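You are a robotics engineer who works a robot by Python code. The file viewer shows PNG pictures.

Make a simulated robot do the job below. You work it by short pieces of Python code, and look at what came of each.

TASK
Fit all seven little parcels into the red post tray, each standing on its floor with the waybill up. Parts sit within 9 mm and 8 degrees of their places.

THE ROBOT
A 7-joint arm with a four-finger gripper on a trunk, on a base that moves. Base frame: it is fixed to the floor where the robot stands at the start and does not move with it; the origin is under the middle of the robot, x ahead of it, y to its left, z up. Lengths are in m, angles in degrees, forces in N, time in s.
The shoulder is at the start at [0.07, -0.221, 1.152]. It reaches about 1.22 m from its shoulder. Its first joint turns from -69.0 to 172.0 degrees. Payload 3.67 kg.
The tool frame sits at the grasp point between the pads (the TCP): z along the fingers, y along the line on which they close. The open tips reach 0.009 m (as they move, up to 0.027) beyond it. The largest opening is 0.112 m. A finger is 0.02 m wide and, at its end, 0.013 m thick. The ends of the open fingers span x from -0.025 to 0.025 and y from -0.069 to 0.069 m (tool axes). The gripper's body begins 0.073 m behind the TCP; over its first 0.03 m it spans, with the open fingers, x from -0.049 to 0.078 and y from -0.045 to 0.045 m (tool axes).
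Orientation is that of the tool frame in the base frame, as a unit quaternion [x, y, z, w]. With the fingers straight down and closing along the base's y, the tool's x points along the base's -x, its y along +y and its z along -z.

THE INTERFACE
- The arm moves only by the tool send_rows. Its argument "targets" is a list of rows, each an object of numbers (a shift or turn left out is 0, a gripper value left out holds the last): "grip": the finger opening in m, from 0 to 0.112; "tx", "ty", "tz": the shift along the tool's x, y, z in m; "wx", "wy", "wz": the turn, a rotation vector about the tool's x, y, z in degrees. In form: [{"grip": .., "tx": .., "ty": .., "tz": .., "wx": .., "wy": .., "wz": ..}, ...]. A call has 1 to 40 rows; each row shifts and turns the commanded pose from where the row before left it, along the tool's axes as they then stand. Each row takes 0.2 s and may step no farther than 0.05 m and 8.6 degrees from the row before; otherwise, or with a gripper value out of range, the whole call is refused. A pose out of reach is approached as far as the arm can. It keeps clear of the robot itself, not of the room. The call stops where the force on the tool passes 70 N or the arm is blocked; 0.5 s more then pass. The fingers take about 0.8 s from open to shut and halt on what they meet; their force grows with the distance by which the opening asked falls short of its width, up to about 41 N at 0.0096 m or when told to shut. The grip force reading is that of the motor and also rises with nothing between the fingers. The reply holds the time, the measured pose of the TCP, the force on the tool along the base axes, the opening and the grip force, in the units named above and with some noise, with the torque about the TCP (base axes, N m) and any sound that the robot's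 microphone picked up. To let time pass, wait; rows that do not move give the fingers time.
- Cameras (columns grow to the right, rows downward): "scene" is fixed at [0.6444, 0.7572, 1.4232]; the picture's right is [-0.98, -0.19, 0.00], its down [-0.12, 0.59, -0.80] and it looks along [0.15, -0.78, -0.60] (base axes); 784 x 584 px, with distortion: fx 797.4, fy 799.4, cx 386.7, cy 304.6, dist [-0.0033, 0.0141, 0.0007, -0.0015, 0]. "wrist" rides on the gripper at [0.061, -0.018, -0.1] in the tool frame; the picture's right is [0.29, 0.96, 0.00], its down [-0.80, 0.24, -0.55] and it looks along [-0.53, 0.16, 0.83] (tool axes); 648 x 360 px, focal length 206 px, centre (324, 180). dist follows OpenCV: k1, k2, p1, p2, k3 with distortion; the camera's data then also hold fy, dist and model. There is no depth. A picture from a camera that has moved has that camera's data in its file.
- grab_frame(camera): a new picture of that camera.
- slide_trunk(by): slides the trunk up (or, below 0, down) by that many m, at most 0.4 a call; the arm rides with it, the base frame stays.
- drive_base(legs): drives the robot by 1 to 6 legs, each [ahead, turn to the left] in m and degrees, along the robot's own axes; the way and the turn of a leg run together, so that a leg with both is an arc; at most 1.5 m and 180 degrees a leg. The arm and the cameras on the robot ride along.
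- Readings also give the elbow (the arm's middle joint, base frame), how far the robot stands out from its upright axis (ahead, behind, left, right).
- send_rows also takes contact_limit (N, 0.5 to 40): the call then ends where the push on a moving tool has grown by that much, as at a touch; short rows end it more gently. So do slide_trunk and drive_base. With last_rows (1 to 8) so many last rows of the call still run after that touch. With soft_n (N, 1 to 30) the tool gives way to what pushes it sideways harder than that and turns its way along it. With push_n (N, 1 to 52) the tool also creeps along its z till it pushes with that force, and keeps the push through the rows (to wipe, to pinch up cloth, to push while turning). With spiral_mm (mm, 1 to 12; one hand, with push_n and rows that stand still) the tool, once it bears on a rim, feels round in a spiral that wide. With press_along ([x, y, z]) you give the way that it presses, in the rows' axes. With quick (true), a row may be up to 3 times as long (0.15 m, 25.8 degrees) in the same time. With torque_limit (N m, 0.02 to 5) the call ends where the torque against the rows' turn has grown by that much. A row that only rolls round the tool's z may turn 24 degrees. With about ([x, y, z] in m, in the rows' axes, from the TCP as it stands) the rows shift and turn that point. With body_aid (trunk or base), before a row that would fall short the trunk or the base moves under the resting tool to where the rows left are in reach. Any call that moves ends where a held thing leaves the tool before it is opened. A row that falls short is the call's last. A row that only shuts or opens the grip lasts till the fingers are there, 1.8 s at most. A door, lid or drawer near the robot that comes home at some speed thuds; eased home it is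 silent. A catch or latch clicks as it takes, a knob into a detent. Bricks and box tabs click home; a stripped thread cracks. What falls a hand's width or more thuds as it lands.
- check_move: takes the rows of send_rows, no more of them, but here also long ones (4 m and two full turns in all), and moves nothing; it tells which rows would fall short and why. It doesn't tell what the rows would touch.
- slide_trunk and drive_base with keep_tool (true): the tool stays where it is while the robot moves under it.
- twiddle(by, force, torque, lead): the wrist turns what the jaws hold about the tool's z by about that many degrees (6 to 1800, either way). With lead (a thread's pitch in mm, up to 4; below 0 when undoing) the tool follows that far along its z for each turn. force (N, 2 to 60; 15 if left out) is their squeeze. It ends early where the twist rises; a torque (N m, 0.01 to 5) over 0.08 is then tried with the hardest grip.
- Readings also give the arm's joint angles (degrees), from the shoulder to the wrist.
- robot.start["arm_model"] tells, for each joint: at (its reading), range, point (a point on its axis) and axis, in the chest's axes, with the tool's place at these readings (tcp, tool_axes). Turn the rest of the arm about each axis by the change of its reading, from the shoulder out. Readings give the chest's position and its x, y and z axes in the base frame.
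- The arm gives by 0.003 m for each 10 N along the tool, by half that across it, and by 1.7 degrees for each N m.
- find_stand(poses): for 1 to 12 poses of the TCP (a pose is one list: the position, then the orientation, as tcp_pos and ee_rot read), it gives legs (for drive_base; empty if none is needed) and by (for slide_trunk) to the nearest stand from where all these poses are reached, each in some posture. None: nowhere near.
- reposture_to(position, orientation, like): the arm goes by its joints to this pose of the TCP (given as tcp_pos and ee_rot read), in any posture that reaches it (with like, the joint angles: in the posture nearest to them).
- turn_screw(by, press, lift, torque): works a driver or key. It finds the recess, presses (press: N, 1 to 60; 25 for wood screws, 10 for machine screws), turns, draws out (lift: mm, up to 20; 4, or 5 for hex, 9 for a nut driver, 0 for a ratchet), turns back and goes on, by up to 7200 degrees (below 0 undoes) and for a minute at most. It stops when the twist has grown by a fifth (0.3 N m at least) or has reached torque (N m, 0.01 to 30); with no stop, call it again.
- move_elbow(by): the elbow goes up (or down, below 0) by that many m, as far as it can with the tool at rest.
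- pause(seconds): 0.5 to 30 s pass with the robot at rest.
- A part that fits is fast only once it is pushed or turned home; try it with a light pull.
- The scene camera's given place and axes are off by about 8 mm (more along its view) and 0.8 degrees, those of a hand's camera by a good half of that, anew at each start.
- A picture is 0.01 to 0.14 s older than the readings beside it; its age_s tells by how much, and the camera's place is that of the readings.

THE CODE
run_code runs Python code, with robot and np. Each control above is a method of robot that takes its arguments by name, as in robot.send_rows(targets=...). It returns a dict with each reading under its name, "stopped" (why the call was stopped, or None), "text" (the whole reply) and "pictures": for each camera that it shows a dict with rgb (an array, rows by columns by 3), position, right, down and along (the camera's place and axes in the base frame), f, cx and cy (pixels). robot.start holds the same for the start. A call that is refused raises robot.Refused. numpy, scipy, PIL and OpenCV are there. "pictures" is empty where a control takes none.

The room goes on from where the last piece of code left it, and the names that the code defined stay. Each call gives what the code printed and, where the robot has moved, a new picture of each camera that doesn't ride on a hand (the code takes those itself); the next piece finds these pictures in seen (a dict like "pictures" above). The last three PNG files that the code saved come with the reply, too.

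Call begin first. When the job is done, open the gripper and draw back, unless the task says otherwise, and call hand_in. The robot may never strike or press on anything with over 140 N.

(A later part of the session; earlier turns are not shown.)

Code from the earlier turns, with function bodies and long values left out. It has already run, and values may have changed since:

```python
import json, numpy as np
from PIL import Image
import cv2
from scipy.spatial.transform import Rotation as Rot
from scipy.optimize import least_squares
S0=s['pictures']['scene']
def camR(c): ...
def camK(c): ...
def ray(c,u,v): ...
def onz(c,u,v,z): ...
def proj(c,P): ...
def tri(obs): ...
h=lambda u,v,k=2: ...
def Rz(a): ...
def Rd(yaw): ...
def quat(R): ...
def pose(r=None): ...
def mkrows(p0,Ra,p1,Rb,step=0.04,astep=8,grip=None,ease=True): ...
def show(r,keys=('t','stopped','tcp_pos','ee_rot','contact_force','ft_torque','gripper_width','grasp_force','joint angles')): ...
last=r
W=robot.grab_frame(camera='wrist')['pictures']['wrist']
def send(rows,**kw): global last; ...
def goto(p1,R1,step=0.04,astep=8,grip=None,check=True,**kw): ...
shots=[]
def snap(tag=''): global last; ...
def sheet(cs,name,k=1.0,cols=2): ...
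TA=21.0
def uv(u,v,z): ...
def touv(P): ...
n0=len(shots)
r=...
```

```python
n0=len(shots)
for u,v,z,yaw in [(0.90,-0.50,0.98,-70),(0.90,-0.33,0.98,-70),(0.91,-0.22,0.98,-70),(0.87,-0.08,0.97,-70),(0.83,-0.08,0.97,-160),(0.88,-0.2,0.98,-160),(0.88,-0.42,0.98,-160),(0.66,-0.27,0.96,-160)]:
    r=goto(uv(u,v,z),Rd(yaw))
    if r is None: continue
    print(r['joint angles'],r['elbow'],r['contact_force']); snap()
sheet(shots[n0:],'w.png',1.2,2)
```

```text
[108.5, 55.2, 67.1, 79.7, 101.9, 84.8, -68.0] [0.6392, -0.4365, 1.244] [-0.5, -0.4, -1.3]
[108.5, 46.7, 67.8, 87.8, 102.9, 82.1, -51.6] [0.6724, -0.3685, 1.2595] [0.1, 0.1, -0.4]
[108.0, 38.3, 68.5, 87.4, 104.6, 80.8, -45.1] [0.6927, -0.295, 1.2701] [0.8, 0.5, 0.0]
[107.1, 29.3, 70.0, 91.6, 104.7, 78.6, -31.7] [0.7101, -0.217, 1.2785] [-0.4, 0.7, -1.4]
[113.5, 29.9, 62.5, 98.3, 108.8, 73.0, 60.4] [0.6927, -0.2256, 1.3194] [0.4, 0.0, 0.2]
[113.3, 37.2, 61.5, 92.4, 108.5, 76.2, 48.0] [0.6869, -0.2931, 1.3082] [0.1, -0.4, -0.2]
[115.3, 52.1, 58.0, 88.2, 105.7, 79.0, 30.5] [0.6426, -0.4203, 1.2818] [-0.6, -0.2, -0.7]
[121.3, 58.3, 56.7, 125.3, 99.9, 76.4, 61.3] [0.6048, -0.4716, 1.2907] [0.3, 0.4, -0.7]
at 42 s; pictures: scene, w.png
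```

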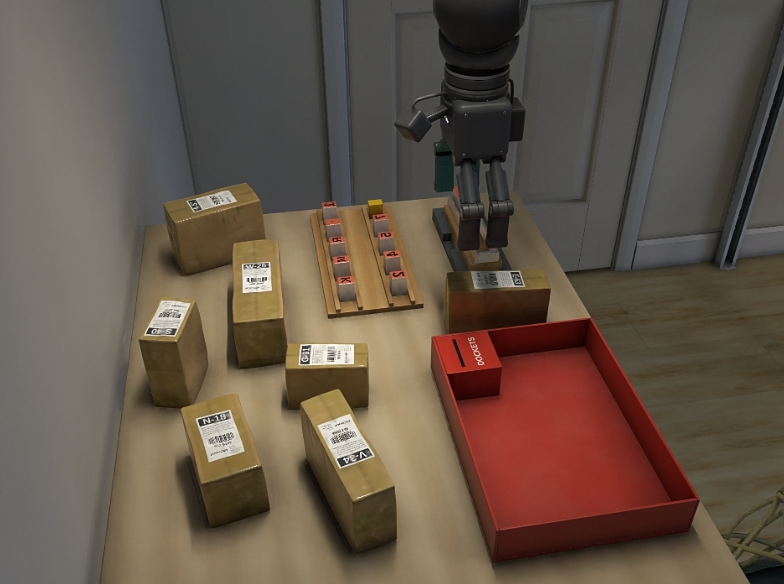

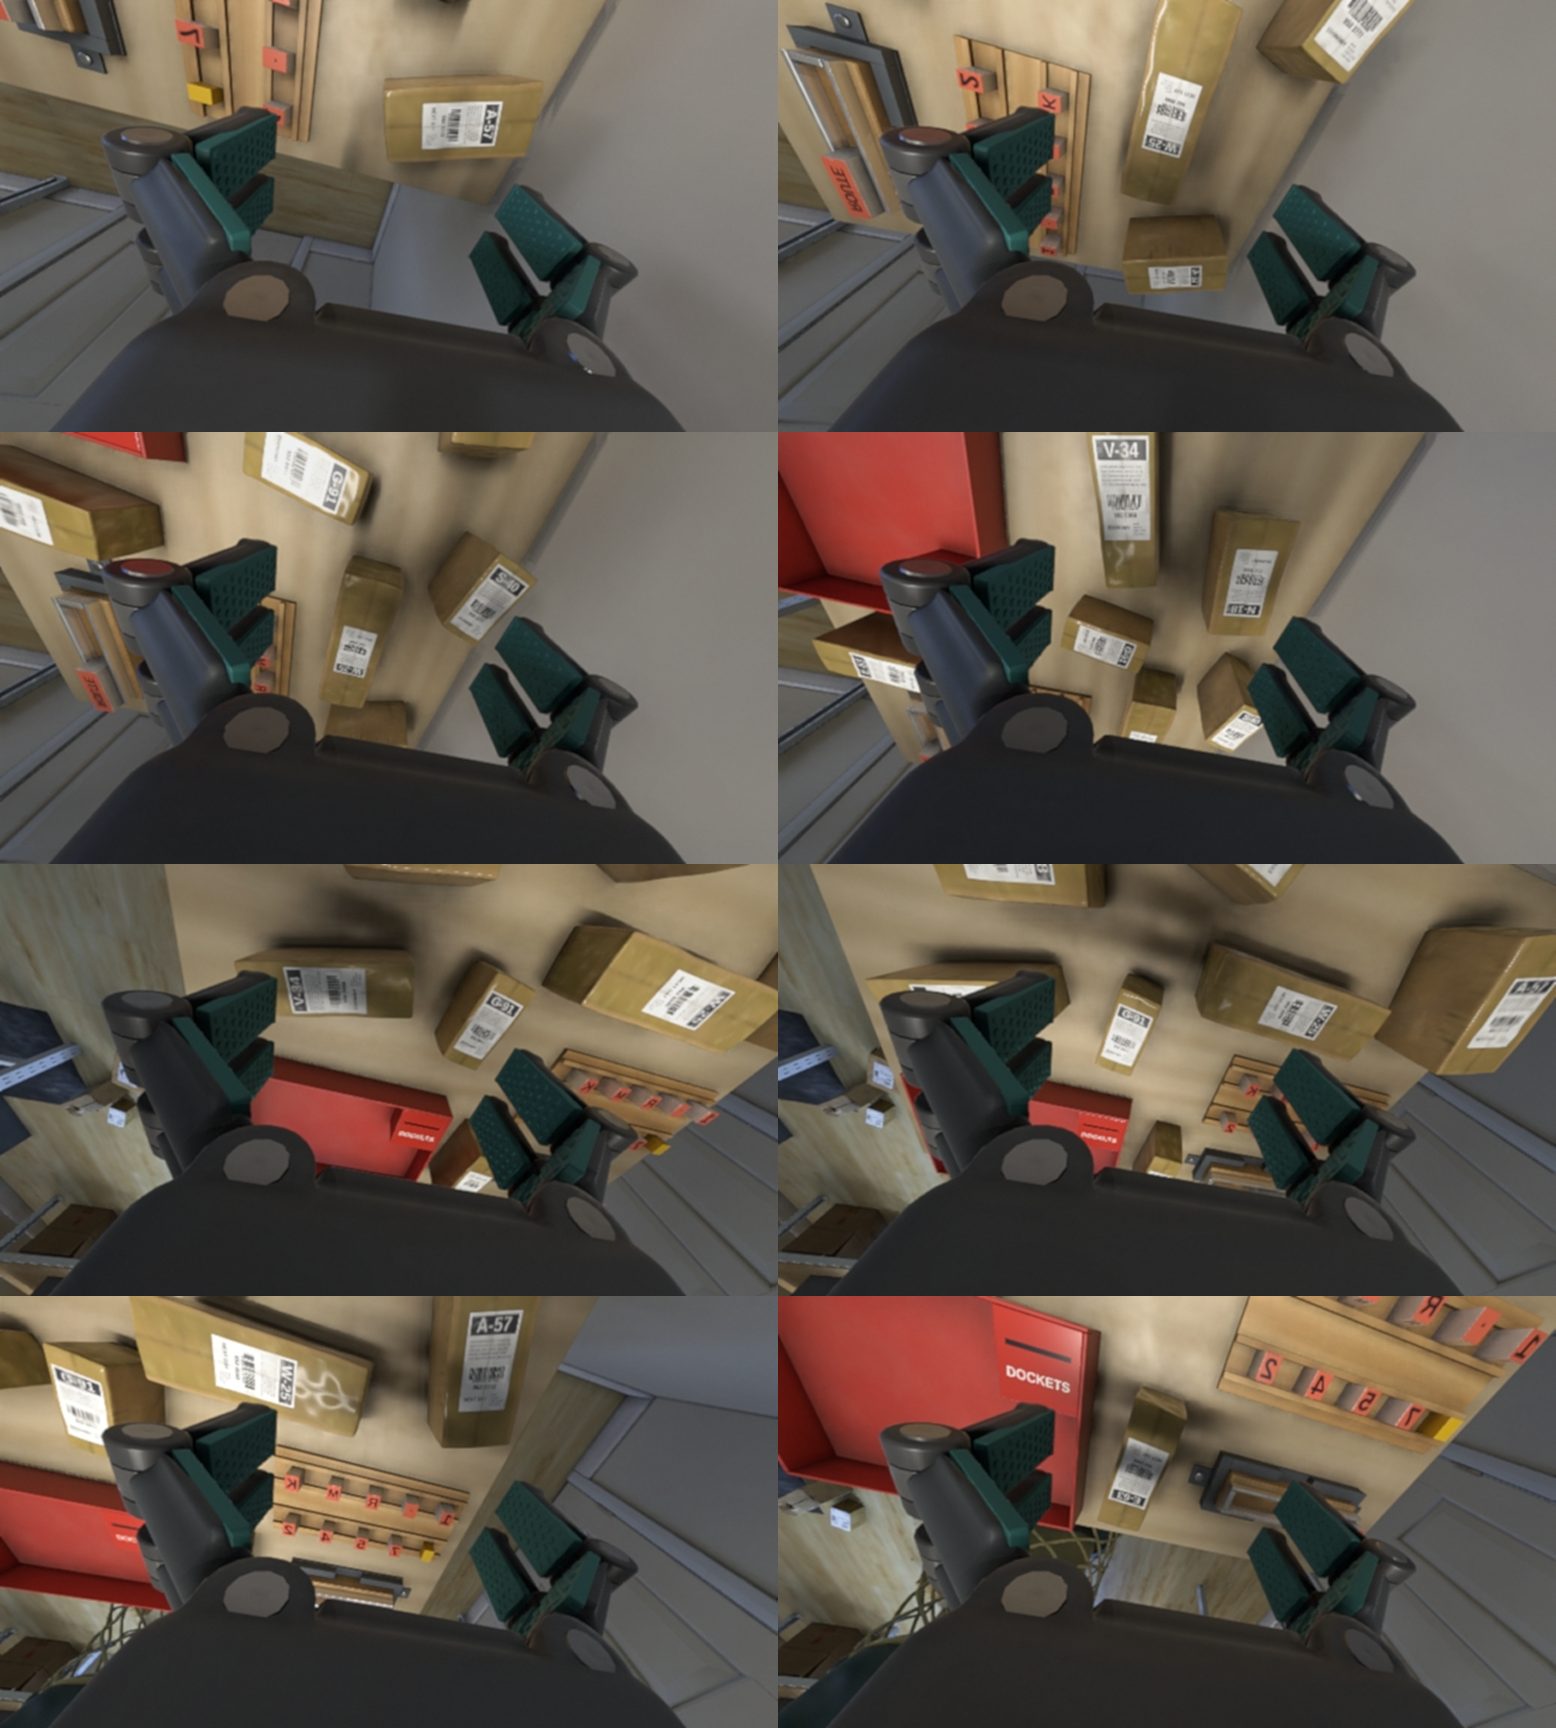

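```python
n0=len(shots)
for u,v,z,yaw in [(0.64,-0.08,1.02,-160),(0.62,-0.10,1.04,-249),(0.60,-0.22,0.97,-249),(0.60,-0.10,1.0,-160),(0.61,-0.04,1.04,-70),(0.61,-0.24,0.96,-70),(0.58,-0.26,0.96,20),(0.57,-0.09,1.02,20)]:
    r=goto(uv(u,v,z),Rd(yaw))
    if r is None: continue
    print(r['joint angles'],r['elbow'],r['contact_force']); snap()
sheet(shots[n0:],'w.png',1.2,2)
import pickle; pickle.dump((shots,S0),open('shots.pkl','wb'))
```

```text
[122.1, 38.0, 65.3, 124.7, 109.0, 73.4, 78.2] [0.6591, -0.3079, 1.3664] [0.0, 0.3, -0.3]
[133.2, 37.3, 55.4, 127.2, 114.9, 67.1, 163.5] [0.6151, -0.3199, 1.4335] [0.1, -0.2, 0.2]
[133.1, 51.6, 45.5, 133.2, 103.7, 67.2, 157.6] [0.5925, -0.4363, 1.3711] [-0.4, 0.2, 0.5]
[125.4, 39.7, 60.3, 130.7, 107.3, 69.5, 81.0] [0.645, -0.3262, 1.3819] [0.2, 0.6, -1.3]
[118.3, 35.6, 73.7, 125.9, 109.3, 77.9, -5.1] [0.6712, -0.2849, 1.3564] [0.4, -0.1, 0.0]
[115.9, 60.0, 64.4, 131.9, 97.8, 79.4, -21.8] [0.6052, -0.4784, 1.2638] [0.6, 0.2, 0.4]
[114.1, 64.8, 66.5, 135.6, 96.1, 82.0, -111.6] [0.5831, -0.5083, 1.2473] [0.3, 0.2, 0.0]
[116.7, 42.8, 74.1, 133.6, 106.3, 79.0, -93.8] [0.665, -0.3435, 1.3253] [0.5, -0.7, -0.4]
at 66 s; pictures: scene, w.png
```

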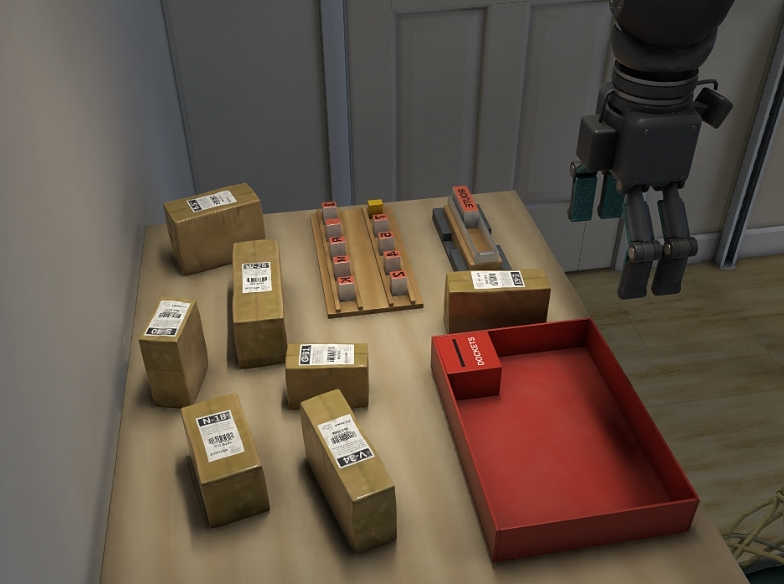

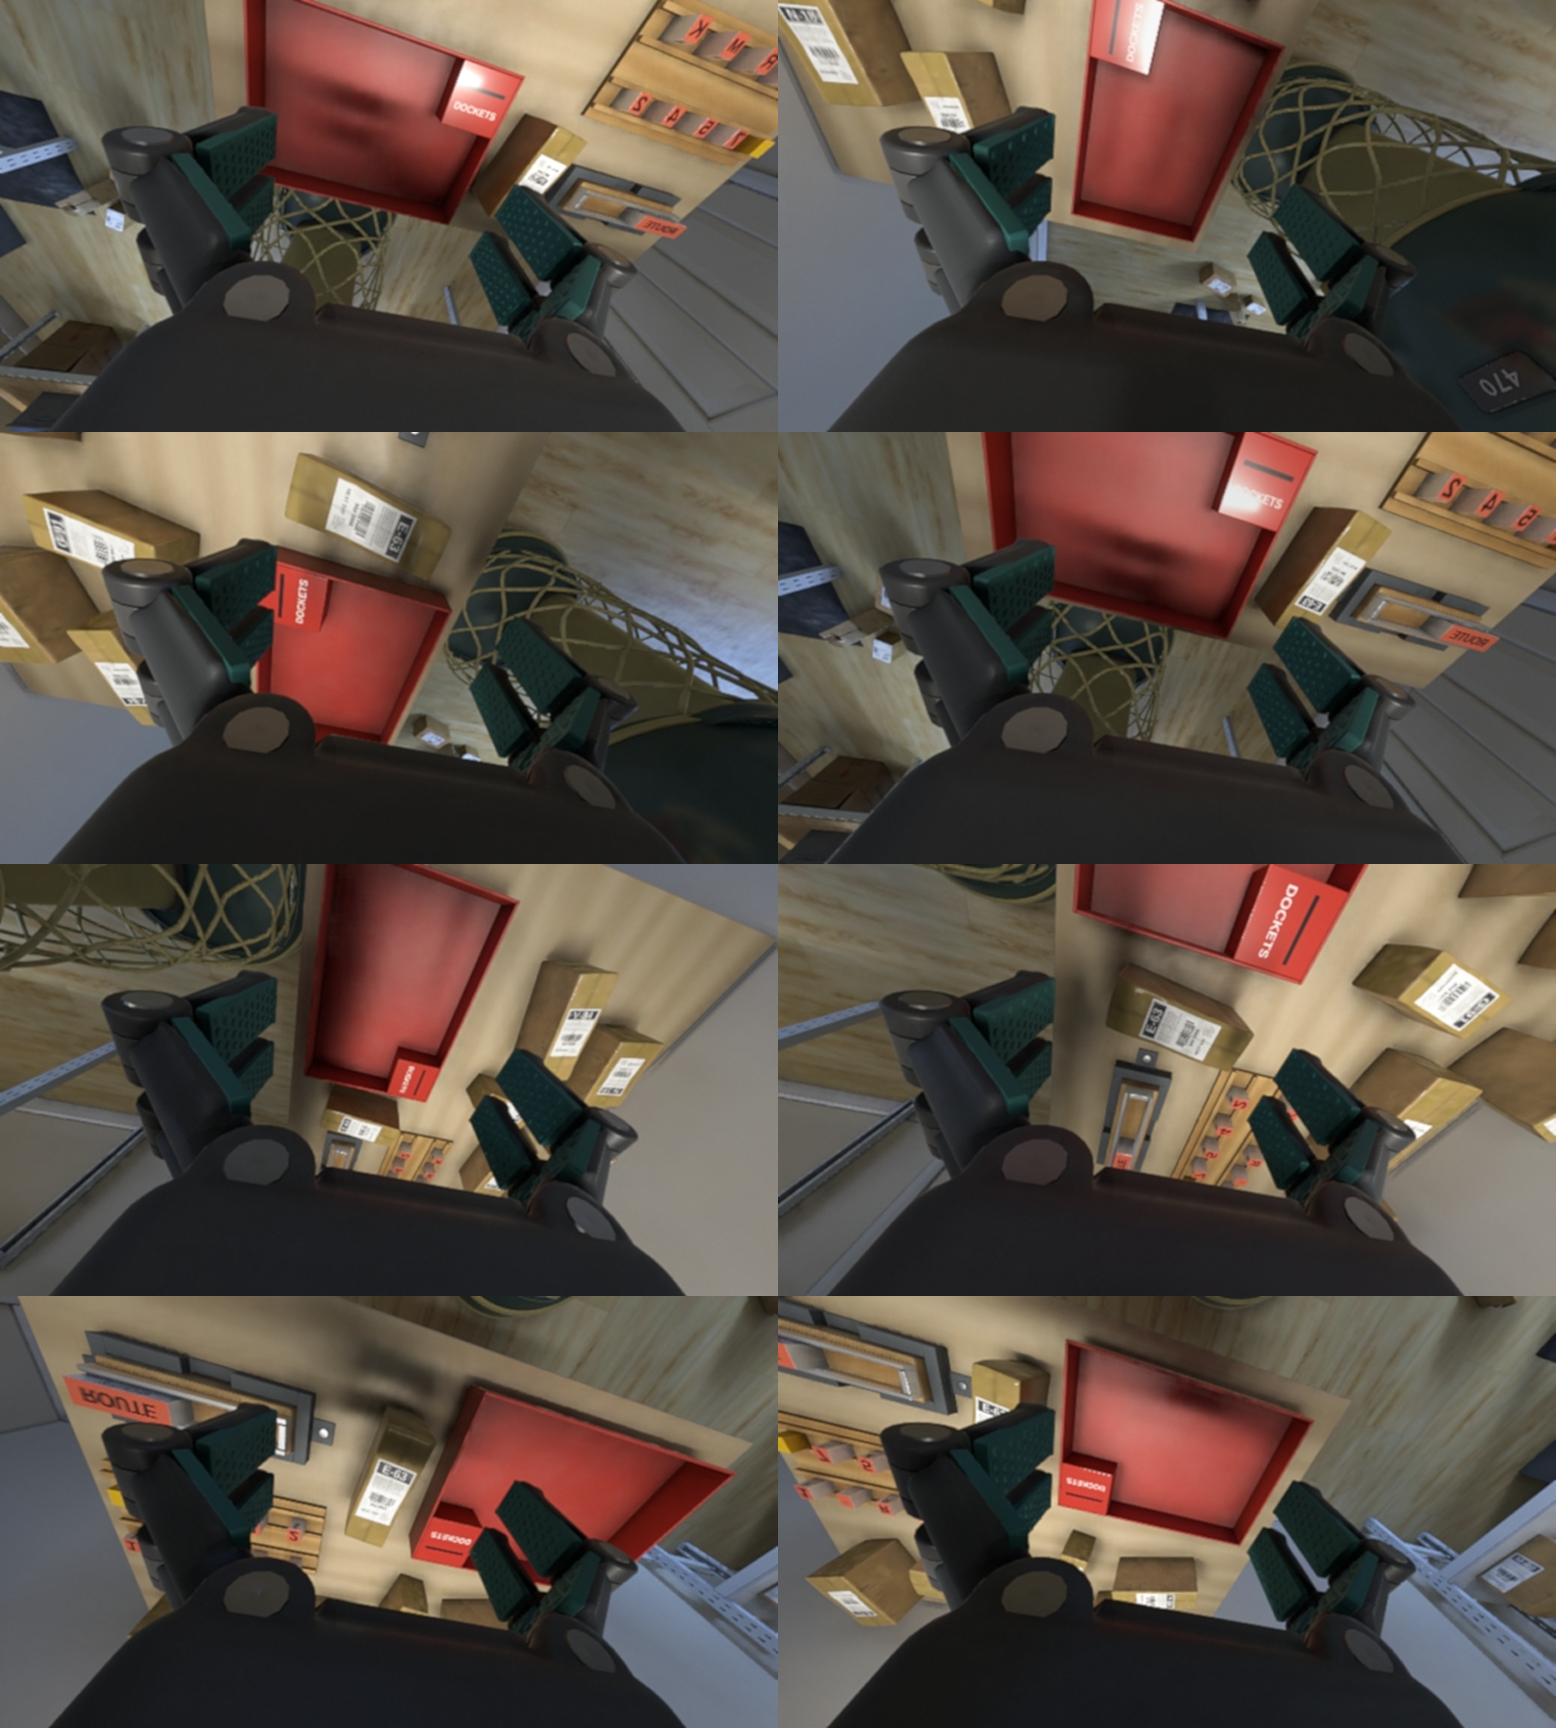

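```python
poly=np.array([(80,720),(215,565),(290,525),(235,445),(225,390),(205,350),(168,230),(185,210),(310,215),(410,175),(462,185),(462,345),(420,392),(420,432),(490,440),(528,490),(545,503),(850,555),(780,428),(808,383),(825,388),(823,358),(862,305),(980,402),(1040,415),(1065,455),(1020,495),(1010,565),(1060,635),(1145,720)])/2
GM=np.zeros((360,648),np.uint8); cv2.fillPoly(GM,[poly.astype(np.int32)],1); GM=cv2.dilate(GM,np.ones((5,5)))
def cpix(pts,x0,y0,k): return [((u+.5)/k-.5+x0,(v+.5)/k-.5+y0) for u,v in pts]
labS={'A':cpix([(283,153),(493,102),(535,157),(322,212)],130,170,5),
'W':cpix([(559,463),(702,458),(709,604),(563,614)],130,170,5),
'S':cpix([(160,651),(305,660),(224,829),(68,828)],130,170,5),
'G':cpix([(850,871),(1120,872),(1119,970),(843,975)],130,170,5),
'N':cpix([(179,241),(353,198),(424,408),(243,461)],160,370,5),
'V':cpix([(787,277),(950,219),(1076,428),(900,493)],160,370,5),
'E':cpix([(203,85),(401,82),(420,147),(217,156)],420,250,4)}
def ortho(c,ctr,yaw,sx,sy,res=0.0005,mask=False):
    nx=int(round(sx/res));ny=int(round(sy/res))
    gx,gy=np.meshgrid((np.arange(nx)-(nx-1)/2)*res,-(np.arange(ny)-(ny-1)/2)*res)
    P=np.c_[gx.ravel(),gy.ravel(),np.zeros(gx.size)]@Rz(yaw).T+np.array(ctr)
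    q=proj(c,P).astype(np.float32).reshape(ny,nx,2)
    front=(((P-c['position'])@np.array(c['along']))>0.02).reshape(ny,nx)
    q[~front]=-10
    im=cv2.remap(c['rgb'],q[...,0],q[...,1],cv2.INTER_CUBIC)
    if mask:
        m=np.ones(c['rgb'].shape[:2],np.uint8)
        if c['rgb'].shape[0]==360: m=1-c.get('gm',GM)
        return im,cv2.remap(m,q[...,0],q[...,1],cv2.INTER_NEAREST)
    return im
# pick heights by consistency of white blobs
def blobs(c):
    im=c['rgb'].astype(np.float32); mx=im.max(2); mn=im.min(2)
    return ((mx-mn)/(mx+1)<0.2)&(mx>70)
for n,pts in labS.items():
    best=[]
    for z in np.arange(0.85,0.905,0.002):
        P=np.array([onz(S0,*p,z) for p in pts]); ctr=P.mean(0)
        ref=ortho(S0,ctr,0,0.07,0.07,0.001).astype(np.float32); ref=ref[...,2]/(ref[...,0]+5)
        sc=[]
        for c in shots:
            im,m=ortho(c,ctr,0,0.07,0.07,0.001,True)
            if m.mean()<0.95: continue
            im=im.astype(np.float32); im=im[...,2]/(im[...,0]+5)
            sc.append(np.corrcoef(ref.ravel(),im.ravel())[0,1])
        best.append((np.mean(sc),z,len(sc),ctr))
    print(n,max(best,key=lambda t:t[0]))
```

```text
A (np.float64(0.4835278222442437), np.float64(0.896), 6, array([ 1.0485, -0.1015,  0.896 ]))
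W (np.float64(0.634870856737421), np.float64(0.874), 5, array([0.9474, 0.0225, 0.874 ]))
S (np.float64(0.715763941446293), np.float64(0.9), 1, array([1.0009, 0.148 , 0.9   ]))
G (np.float64(0.5822524263442437), np.float64(0.866), 5, array([0.8325, 0.1347, 0.866 ]))
N (np.float64(0.7809313523568099), np.float64(0.866), 6, array([0.9027, 0.2675, 0.866 ]))
V (np.float64(0.7293996472238993), np.float64(0.878), 6, array([0.7808, 0.2623, 0.878 ]))
E (np.float64(0.5242091002883997), np.float64(0.888), 7, array([ 0.664 , -0.0075,  0.888 ]))
at 66 s; pictures: none, as the robot has not moved
```

```python
z0={'A':.896,'W':.874,'S':.9,'G':.866,'N':.866,'V':.878,'E':.888}
feat=[]  # name, P, size
for n,pts in labS.items():
    P=np.array([onz(S0,*p,z0[n]) for p in pts]); ctr=P.mean(0)
    e1=(P[1]-P[0]+P[2]-P[3])/2; e2=(P[3]-P[0]+P[2]-P[1])/2
    e=e1 if np.linalg.norm(e1)>np.linalg.norm(e2) else e2
    yaw=np.degrees(np.arctan2(e[1],e[0]))
    feat.append(dict(n=n,P=ctr,yaw=yaw,sx=0.066,sy=0.037))
feat.append(dict(n='dock',P=onz(S0,*h(935,703),0.85),yaw=TA,sx=0.045,sy=0.052))
for nm,p in [('K',(692,560)),('2',(797,549)),('M',(682,520)),('R',(675,481)),('4',(784,509))]:
    feat.append(dict(n='l'+nm,P=onz(S0,*h(*p),0.832),yaw=TA,sx=0.02,sy=0.016))
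def corr(c,x):
    d=dict(c); R=camR(c); Rn=Rot.from_rotvec(x[3:6]).as_matrix()@R
    d['position']=np.array(c['position'])+R.T@x[:3]; d['right'],d['down'],d['along']=Rn; return d
xw=np.zeros(6); xs=np.zeros(6); xi=np.zeros((len(shots),6))
def cams(): return [corr(c,xw+xi[i]) for i,c in enumerate(shots)]+[corr(S0,xs)]
def gray(im): 
    g=im.astype(np.float32)[...,2]; return cv2.GaussianBlur(g,(0,0),1.0)
def match(sr,thr,nf=8):
    obs=[];C=cams();res=0.0005
    for j,f in enumerate(feat[:nf]):
        cand=[]
        for i,c in enumerate(C):
            im,m=ortho(c,f['P'],f['yaw'],f['sx']+2*sr,f['sy']+2*sr,res,True)
            k=int(sr/res); mm=m[k//2:m.shape[0]-k//2,k//2:m.shape[1]-k//2]
            if mm.mean()<0.97: continue
            q=proj(c,[f['P'],f['P']+[.001,0,0],f['P']+[0,.001,0]]); sv=np.linalg.svd(q[1:]-q[0])[1]
            cand.append((sv[1],i,im))
        cand.sort(key=lambda t:-t[0])
        if len(cand)<2: continue
        k=int(round(sr/res)); ref=gray(cand[0][2])[k:-k,k:-k]
        for sv,i,im in cand:
            if sv<0.35: continue
            M=cv2.matchTemplate(gray(im),ref,cv2.TM_CCOEFF_NORMED); y,x=np.unravel_index(M.argmax(),M.shape)
            if M.max()<thr or not(0<x<M.shape[1]-1 and 0<y<M.shape[0]-1): continue
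            dx=(M[y,x-1]-M[y,x+1])/(2*(M[y,x-1]-2*M[y,x]+M[y,x+1])); dy=(M[y-1,x]-M[y+1,x])/(2*(M[y-1,x]-2*M[y,x]+M[y+1,x]))
            P=f['P']+Rz(f['yaw'])@np.array([(x+dx-k)*res,-(y+dy-k)*res,0])
            obs.append((i,j,proj(C[i],P)[0],M.max()))
    return obs
def ba(obs,per=False):
    global xw,xs,xi
    nf=len(feat);ns=len(shots)
    def un(x): return x[:6],x[6:12],x[12:12+3*nf].reshape(-1,3),(x[12+3*nf:].reshape(-1,6) if per else np.zeros((ns,6)))
    P0=np.array([f['P'] for f in feat])
    def fun(x):
        a,b,P,e=un(x); C=[corr(c,a+e[i]) for i,c in enumerate(shots)]+[corr(S0,b)]
        r=[(proj(C[i],P[j])[0]-q)/0.4 for i,j,q,_ in obs]
        pr=[a/np.r_[[.004]*3,[.008]*3],b/np.r_[[.01]*3,[.014]*3],(P-P0).ravel()/0.05]
        if per: pr.append((e/np.r_[[.0004]*3,[.0012]*3]).ravel())
        return np.r_[np.ravel(r),np.concatenate(pr)]
    x0=np.r_[xw,xs,P0.ravel()]
    if per: x0=np.r_[x0,xi.ravel()]
    o=least_squares(fun,x0,loss='soft_l1',x_scale=0.001,max_nfev=25)
    xw,xs,P,xi=un(o.x)
    for f,p in zip(feat,P): f['P']=p
    e=np.linalg.norm(o.fun[:2*len(obs)].reshape(-1,2),axis=1)*0.4
    print(len(obs),'med',np.median(e),'max',e.max(),'xw',xw,'xs',xs); return e
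import time;t=time.time()
obs=match(0.014,0.6); e=ba(obs)
obs=match(0.005,0.65); e=ba(obs)
for j,f in enumerate(feat): print(f['n'],f['P'],round(f['yaw'],1),[(o[0],round(ee,1)) for o,ee in zip(obs,e.tolist()) if o[1]==j])
print(time.time()-t)
```

```text
40 med 0.291857860069717 max 1.6528021579321894 xw [-0.0005  0.0013  0.0011  0.0031 -0.0038 -0.0052] xs [ 0.0041 -0.0031  0.0195  0.013   0.0135 -0.0065]
45 med 0.3173865144604339 max 2.034366460067168 xw [-0.0003  0.0016  0.0008  0.0025 -0.0036 -0.0042] xs [ 0.0025 -0.0035  0.0179  0.013   0.0107 -0.007 ]
A [ 1.0486 -0.1089  0.8833] -140.2 [(14, 0.8), (8, 0.9), (7, 0.5), (13, 1.2), (9, 0.9), (24, 0.1)]
W [0.9524 0.0199 0.8678] 109.7 [(9, 0.9), (6, 0.2), (13, 0.8), (7, 0.9), (12, 2.0), (10, 0.3), (24, 0.1)]
S [1.0056 0.1461 0.8966] 96.0 [(10, 0.1), (5, 0.4), (24, 0.3)]
G [0.8361 0.1381 0.8599] -168.3 [(4, 0.2), (12, 1.7), (13, 1.2), (21, 0.4), (6, 0.3), (24, 0.2)]
N [0.9055 0.2657 0.8641] 122.8 [(11, 0.2), (3, 0.3), (24, 0.1), (4, 0.4), (20, 0.3), (1, 0.3)]
V [0.7817 0.264  0.8763] 125.8 [(3, 0.6), (24, 0.1), (2, 0.5), (1, 0.4), (20, 0.3), (0, 0.1)]
E [ 0.6631 -0.001   0.8714] -166.0 [(18, 1.8), (21, 0.2), (22, 0.2), (0, 0.2), (24, 0.1)]
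dock [0.6899 0.0821 0.8462] 21.0 [(21, 0.1), (24, 0.2), (22, 0.3), (20, 0.1), (12, 0.7), (13, 1.1)]
lK [ 0.8559 -0.0482  0.832 ] 21.0 []
l2 [ 0.7923 -0.0731  0.832 ] 21.0 []
lM [ 0.873  -0.0912  0.832 ] 21.0 []
lR [ 0.889  -0.1366  0.832 ] 21.0 []
l4 [ 0.8092 -0.1171  0.832 ] 21.0 []
9.905237913131714
at 66 s; pictures: none, as the robot has not moved
```

```python
topS={'V':cpix([(703,165),(893,93),(1172,582),(966,660)],160,370,5),
'N':cpix([(106,193),(383,114),(507,483),(212,574)],160,370,5),
'S':cpix([(157,634),(330,648),(236,859),(46,851)],130,170,5),
'W':cpix([(519,364),(736,348),(768,740),(520,769)],130,170,5),
'G':cpix([(792,868),(1187,866),(1192,982),(778,993)],130,170,5),
'A':cpix([(169,168),(582,65),(650,150),(232,268)],130,170,5),
'E':cpix([(108,88),(492,76),(523,153),(120,169)],420,250,4)}
Sc=corr(S0,xs); box={}
for f in feat[:7]:
    n=f['n']; z=f['P'][2]-0.0005
    P=np.array([onz(Sc,*p,z) for p in topS[n]]); ctr=P.mean(0)
    e1=(P[1]-P[0]+P[2]-P[3])/2; e2=(P[3]-P[0]+P[2]-P[1])/2
    if np.linalg.norm(e1)<np.linalg.norm(e2): e1,e2=e2,e1
    box[n]=np.array([ctr[0],ctr[1],np.arctan2(e1[1],e1[0]),np.linalg.norm(e1),np.linalg.norm(e2),z])
    print(n,box[n],np.degrees(box[n][2]))
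tr=cpix([(304,1124),(1119,998),(684,272),(48,346)],420,250,4)
P=np.array([onz(Sc,*p,0.8462) for p in tr]); print(P,np.linalg.norm(P-np.roll(P,-1,0),axis=1),touv(P))
print(touv([onz(Sc,*p,0.8462) for p in cpix([(272,326),(328,469),(110,496),(58,349)],420,250,4)]))
# table height from vertical edges
for n,a,b in [('tray',P[0],cpix([(292,1246)],420,250,4)[0]),('tray',P[1],cpix([(1076,1126)],420,250,4)[0]),('V',onz(Sc,*topS['V'][2],box['V'][5]),cpix([(1184,848)],160,370,5)[0]),('N',onz(Sc,*topS['N'][2],box['N'][5]),cpix([(549,700)],160,370,5)[0]),('G',onz(Sc,*topS['G'][2],box['G'][5]),cpix([(1192,1186)],130,170,5)[0]),('A',onz(Sc,*topS['A'][3],box['A'][5]),cpix([(272,528)],130,170,5)[0]),('W',onz(Sc,*topS['W'][3],box['W'][5]),cpix([(548,994)],130,170,5)[0]),('S',onz(Sc,*topS['S'][3],box['S'][5]),cpix([(122,1180)],130,170,5)[0])]:
    zz=np.arange(0.78,0.82,0.0002); q=proj(Sc,np.c_[np.tile(a[:2],(len(zz),1)),zz]); d=np.linalg.norm(q-b,axis=1); print(n,zz[d.argmin()],d.min())
```

```text
A [ 1.0532 -0.0997 -2.4457  0.113   0.0537  0.8828] -140.1265658487083
W [0.9495 0.0312 1.9212 0.1596 0.0538 0.8673] 110.07761120744306
S [1.0011 0.1534 1.6833 0.0707 0.0389 0.8961] 96.44543222810412
G [ 0.8368  0.1384 -2.9339  0.0849  0.038   0.8594] -168.1012357179726
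N [0.9048 0.2712 2.1443 0.1008 0.0539 0.8636] 122.86021837952445
V [0.7855 0.267  2.1951 0.1299 0.0391 0.8758] 125.7707610092868
E [ 0.6725 -0.011  -2.8999  0.1141  0.0385  0.8709] -166.1510165541049
[[0.643  0.3153 0.8462]
 [0.47   0.2487 0.8462]
 [0.5636 0.0081 0.8462]
 [0.7356 0.073  0.8462]] [0.1853 0.2582 0.1838 0.2594] [[ 0.7133  0.0639  0.8462]
 [ 0.5279  0.0637  0.8462]
 [ 0.5291 -0.1944  0.8462]
 [ 0.7129 -0.1955  0.8462]]
[[ 0.65   -0.1926  0.8462]
 [ 0.651  -0.1333  0.8462]
 [ 0.7098 -0.1335  0.8462]
 [ 0.7105 -0.1937  0.8462]]
tray 0.8025999999999975 0.5785924403659511
tray 0.8007999999999977 0.6390525362653521
V 0.8013999999999977 1.9198005344290963
N 0.8017999999999976 1.3193825674742878
G 0.8001999999999978 1.4406090156551368
A 0.8033999999999974 2.583450235656202
W 0.8017999999999976 1.9055779703864564
S 0.8039999999999974 2.208375064675709
at 66 s; pictures: none, as the robot has not moved
```

```python
from scipy.ndimage import map_coordinates
ZT=0.801
tray=np.array([*uv(0.6208,-0.0655,0)[:2],np.radians(21.0),0.1845,0.259,0.8462, 0.0025,0.059,0.060]) # cx cy yaw Lu Lv zrim wall docku dockv
def bcorn(b,zb):
    c,s_=np.cos(b[2]),np.sin(b[2]); L,W=b[3]/2,b[4]/2
    xy=np.array([[L,W],[-L,W],[-L,-W],[L,-W]])@np.array([[c,s_],[-s_,c]])+b[:2]
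    return np.c_[xy,np.full(4,b[5])],np.c_[xy,np.full(4,zb)]
def tloc(t,P):
    c,s_=np.cos(t[2]),np.sin(t[2]); P=np.atleast_2d(P)
    return np.c_[P[:,:2]@np.array([[c,s_],[-s_,c]])+t[:2],P[:,2]]
def traysolids(t,zt):
    U,V,w=t[3]/2,t[4]/2,t[6]; out=[]
    for cu,cv,L,W,z in [(U-w/2,0,w,2*V,t[5]),(-U+w/2,0,w,2*V,t[5]),(0,V-w/2,2*U,w,t[5]),(0,-V+w/2,2*U,w,t[5]),(U-w-t[7]/2,-V+w+t[8]/2,t[7],t[8],t[5])]:
        p=tloc(t,[cu,cv,0])[0]; out.append(np.array([p[0],p[1],t[2],L,W,z]))
    return out
def edges_of(name,b,zt):
    if name!='T':
        T,B=bcorn(b,zt); return np.array([[T[i],T[(i+1)%4]] for i in range(4)]+[[T[i],B[i]] for i in range(4)]+[[B[i],B[(i+1)%4]] for i in range(4)])
    T,B=bcorn(b,zt); E=[[T[i],T[(i+1)%4]] for i in range(4)]+[[T[i],B[i]] for i in range(4)]+[[B[i],B[(i+1)%4]] for i in range(4)]
    U,V,w,z=b[3]/2-b[6],b[4]/2-b[6],b[6],b[5]; du,dv=b[7],b[8]
    I=tloc(b,np.array([[U,V,z],[-U,V,z],[-U,-V,z],[U-du,-V,z],[U-du,-V+dv,z],[U,-V+dv,z]]))
    E+=[[I[i],I[(i+1)%6]] for i in range(6)]
    return np.array(E)
def occl(o,P,solids,zt,sh=0.0007):
    hit=np.zeros(len(P),bool)
    for b in solids:
        R=Rz(np.degrees(b[2])); c0=np.array([b[0],b[1],(b[5]+zt)/2]); hs=np.array([b[3]/2,b[4]/2,(b[5]-zt)/2])-sh
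        a=(o-c0)@R; d=(P-o)@R
        with np.errstate(all='ignore'):
            t1=(-hs-a)/d; t2=(hs-a)/d
        tn=np.minimum(t1,t2).max(1); tf=np.maximum(t1,t2).min(1)
        hit|=(tn<tf)&(tn<1)&(tf>0)
    return hit
def visible(c,P,solids,zt,own=None):
    q=proj(c,P); H,Wd=c['rgb'].shape[:2]
    ok=(((P-c['position'])@c['along'])>0.03)&(q[:,0]>4)&(q[:,0]<Wd-5)&(q[:,1]>4)&(q[:,1]<H-5)
    if H==360:
        g=cv2.dilate(c.get('gm',GM),np.ones((5,5))); ok[ok]&=g[q[ok,1].astype(int),q[ok,0].astype(int)]==0
    ok&=~occl(np.array(c['position']),P,solids,zt)
    return ok,q
def allsolids(M,zt): return [b for n,b in M.items() if n!='T']+traysolids(M['T'],zt)
def overlay(c,M,zt,k=3,crop=None):
    im=cv2.resize(c['rgb'],None,fx=k,fy=k,interpolation=cv2.INTER_CUBIC); sol=allsolids(M,zt)
    for n,b in M.items():
        for a,e in edges_of(n,b,zt):
            m=max(4,int(np.linalg.norm(e-a)/0.004)); P=a+np.linspace(0,1,m)[:,None]*(e-a)
            ok,q=visible(c,P,sol,zt)
            for p in q[ok]: cv2.circle(im,tuple(np.round((p+.5)*k-.5).astype(int)),1,(0,255,255),-1)
    if crop: im=im[crop[1]*k:crop[3]*k,crop[0]*k:crop[2]*k]
    return im
def findedges(c,M,zt,names,sr,minc=4.0,eids=None):
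    sol=allsolids(M,zt); img=cv2.GaussianBlur(np.sqrt(c['rgb'].astype(np.float32)*255),(0,0),0.5); out=[]
    offs=np.arange(-sr-1,sr+1.01,0.25)
    for n in names:
        for ei,(a,e) in enumerate(edges_of(n,M[n],zt)):
            if eids is not None and ei not in eids: continue
            m=max(3,int(np.linalg.norm(e-a)/0.008)); ts=np.linspace(0.1,0.9,m); P=a+ts[:,None]*(e-a)
            ok,q=visible(c,P,sol,zt)
            if ok.sum()<2: continue
            tg=proj(c,P+(e-a)*0.01)-q; ln=np.linalg.norm(tg,axis=1)
            if ln.mean()*100<8: continue
            tg/=ln[:,None]; nr=np.c_[-tg[:,1],tg[:,0]]
            for t_,qq,nn,tt in zip(ts[ok],q[ok],nr[ok],tg[ok]):
                pts=qq+offs[:,None,None]*nn+np.array([-1.5,0,1.5])[None,:,None]*tt
                pr=np.stack([map_coordinates(img[...,ch],[pts[...,1],pts[...,0]],order=1,mode='nearest').mean(1) for ch in range(3)],1)
                g=np.linalg.norm(pr[4:]-pr[:-4],axis=1); oo=offs[2:-2]
                pk=[i for i in range(1,len(g)-1) if g[i]>=g[i-1] and g[i]>g[i+1] and g[i]>minc]
                if not pk: continue
                i=max(pk,key=lambda i:min(g[i],25)*np.exp(-0.5*(oo[i]/(0.6*sr))**2))
                if g[i]>55 and n!='T' and ei<4 and pr[:,2].max()>190: continue
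                d=oo[i]+0.25*(g[i-1]-g[i+1])/(2*(g[i-1]-2*g[i]+g[i+1]))
                out.append((n,ei,t_,*(qq+d*nn),*nn))
    return out
M=dict(box); M['T']=tray
C=cams()
sheet([overlay(C[i],M,ZT,3,(0,0,648,270)) for i in (5,10,23)],'w.png',0.8,1)
Image.fromarray(overlay(C[-1],M,ZT,3,(120,170,720,580))).save('s.png')
```

```text
at 66 s; pictures: w.png, s.png
```

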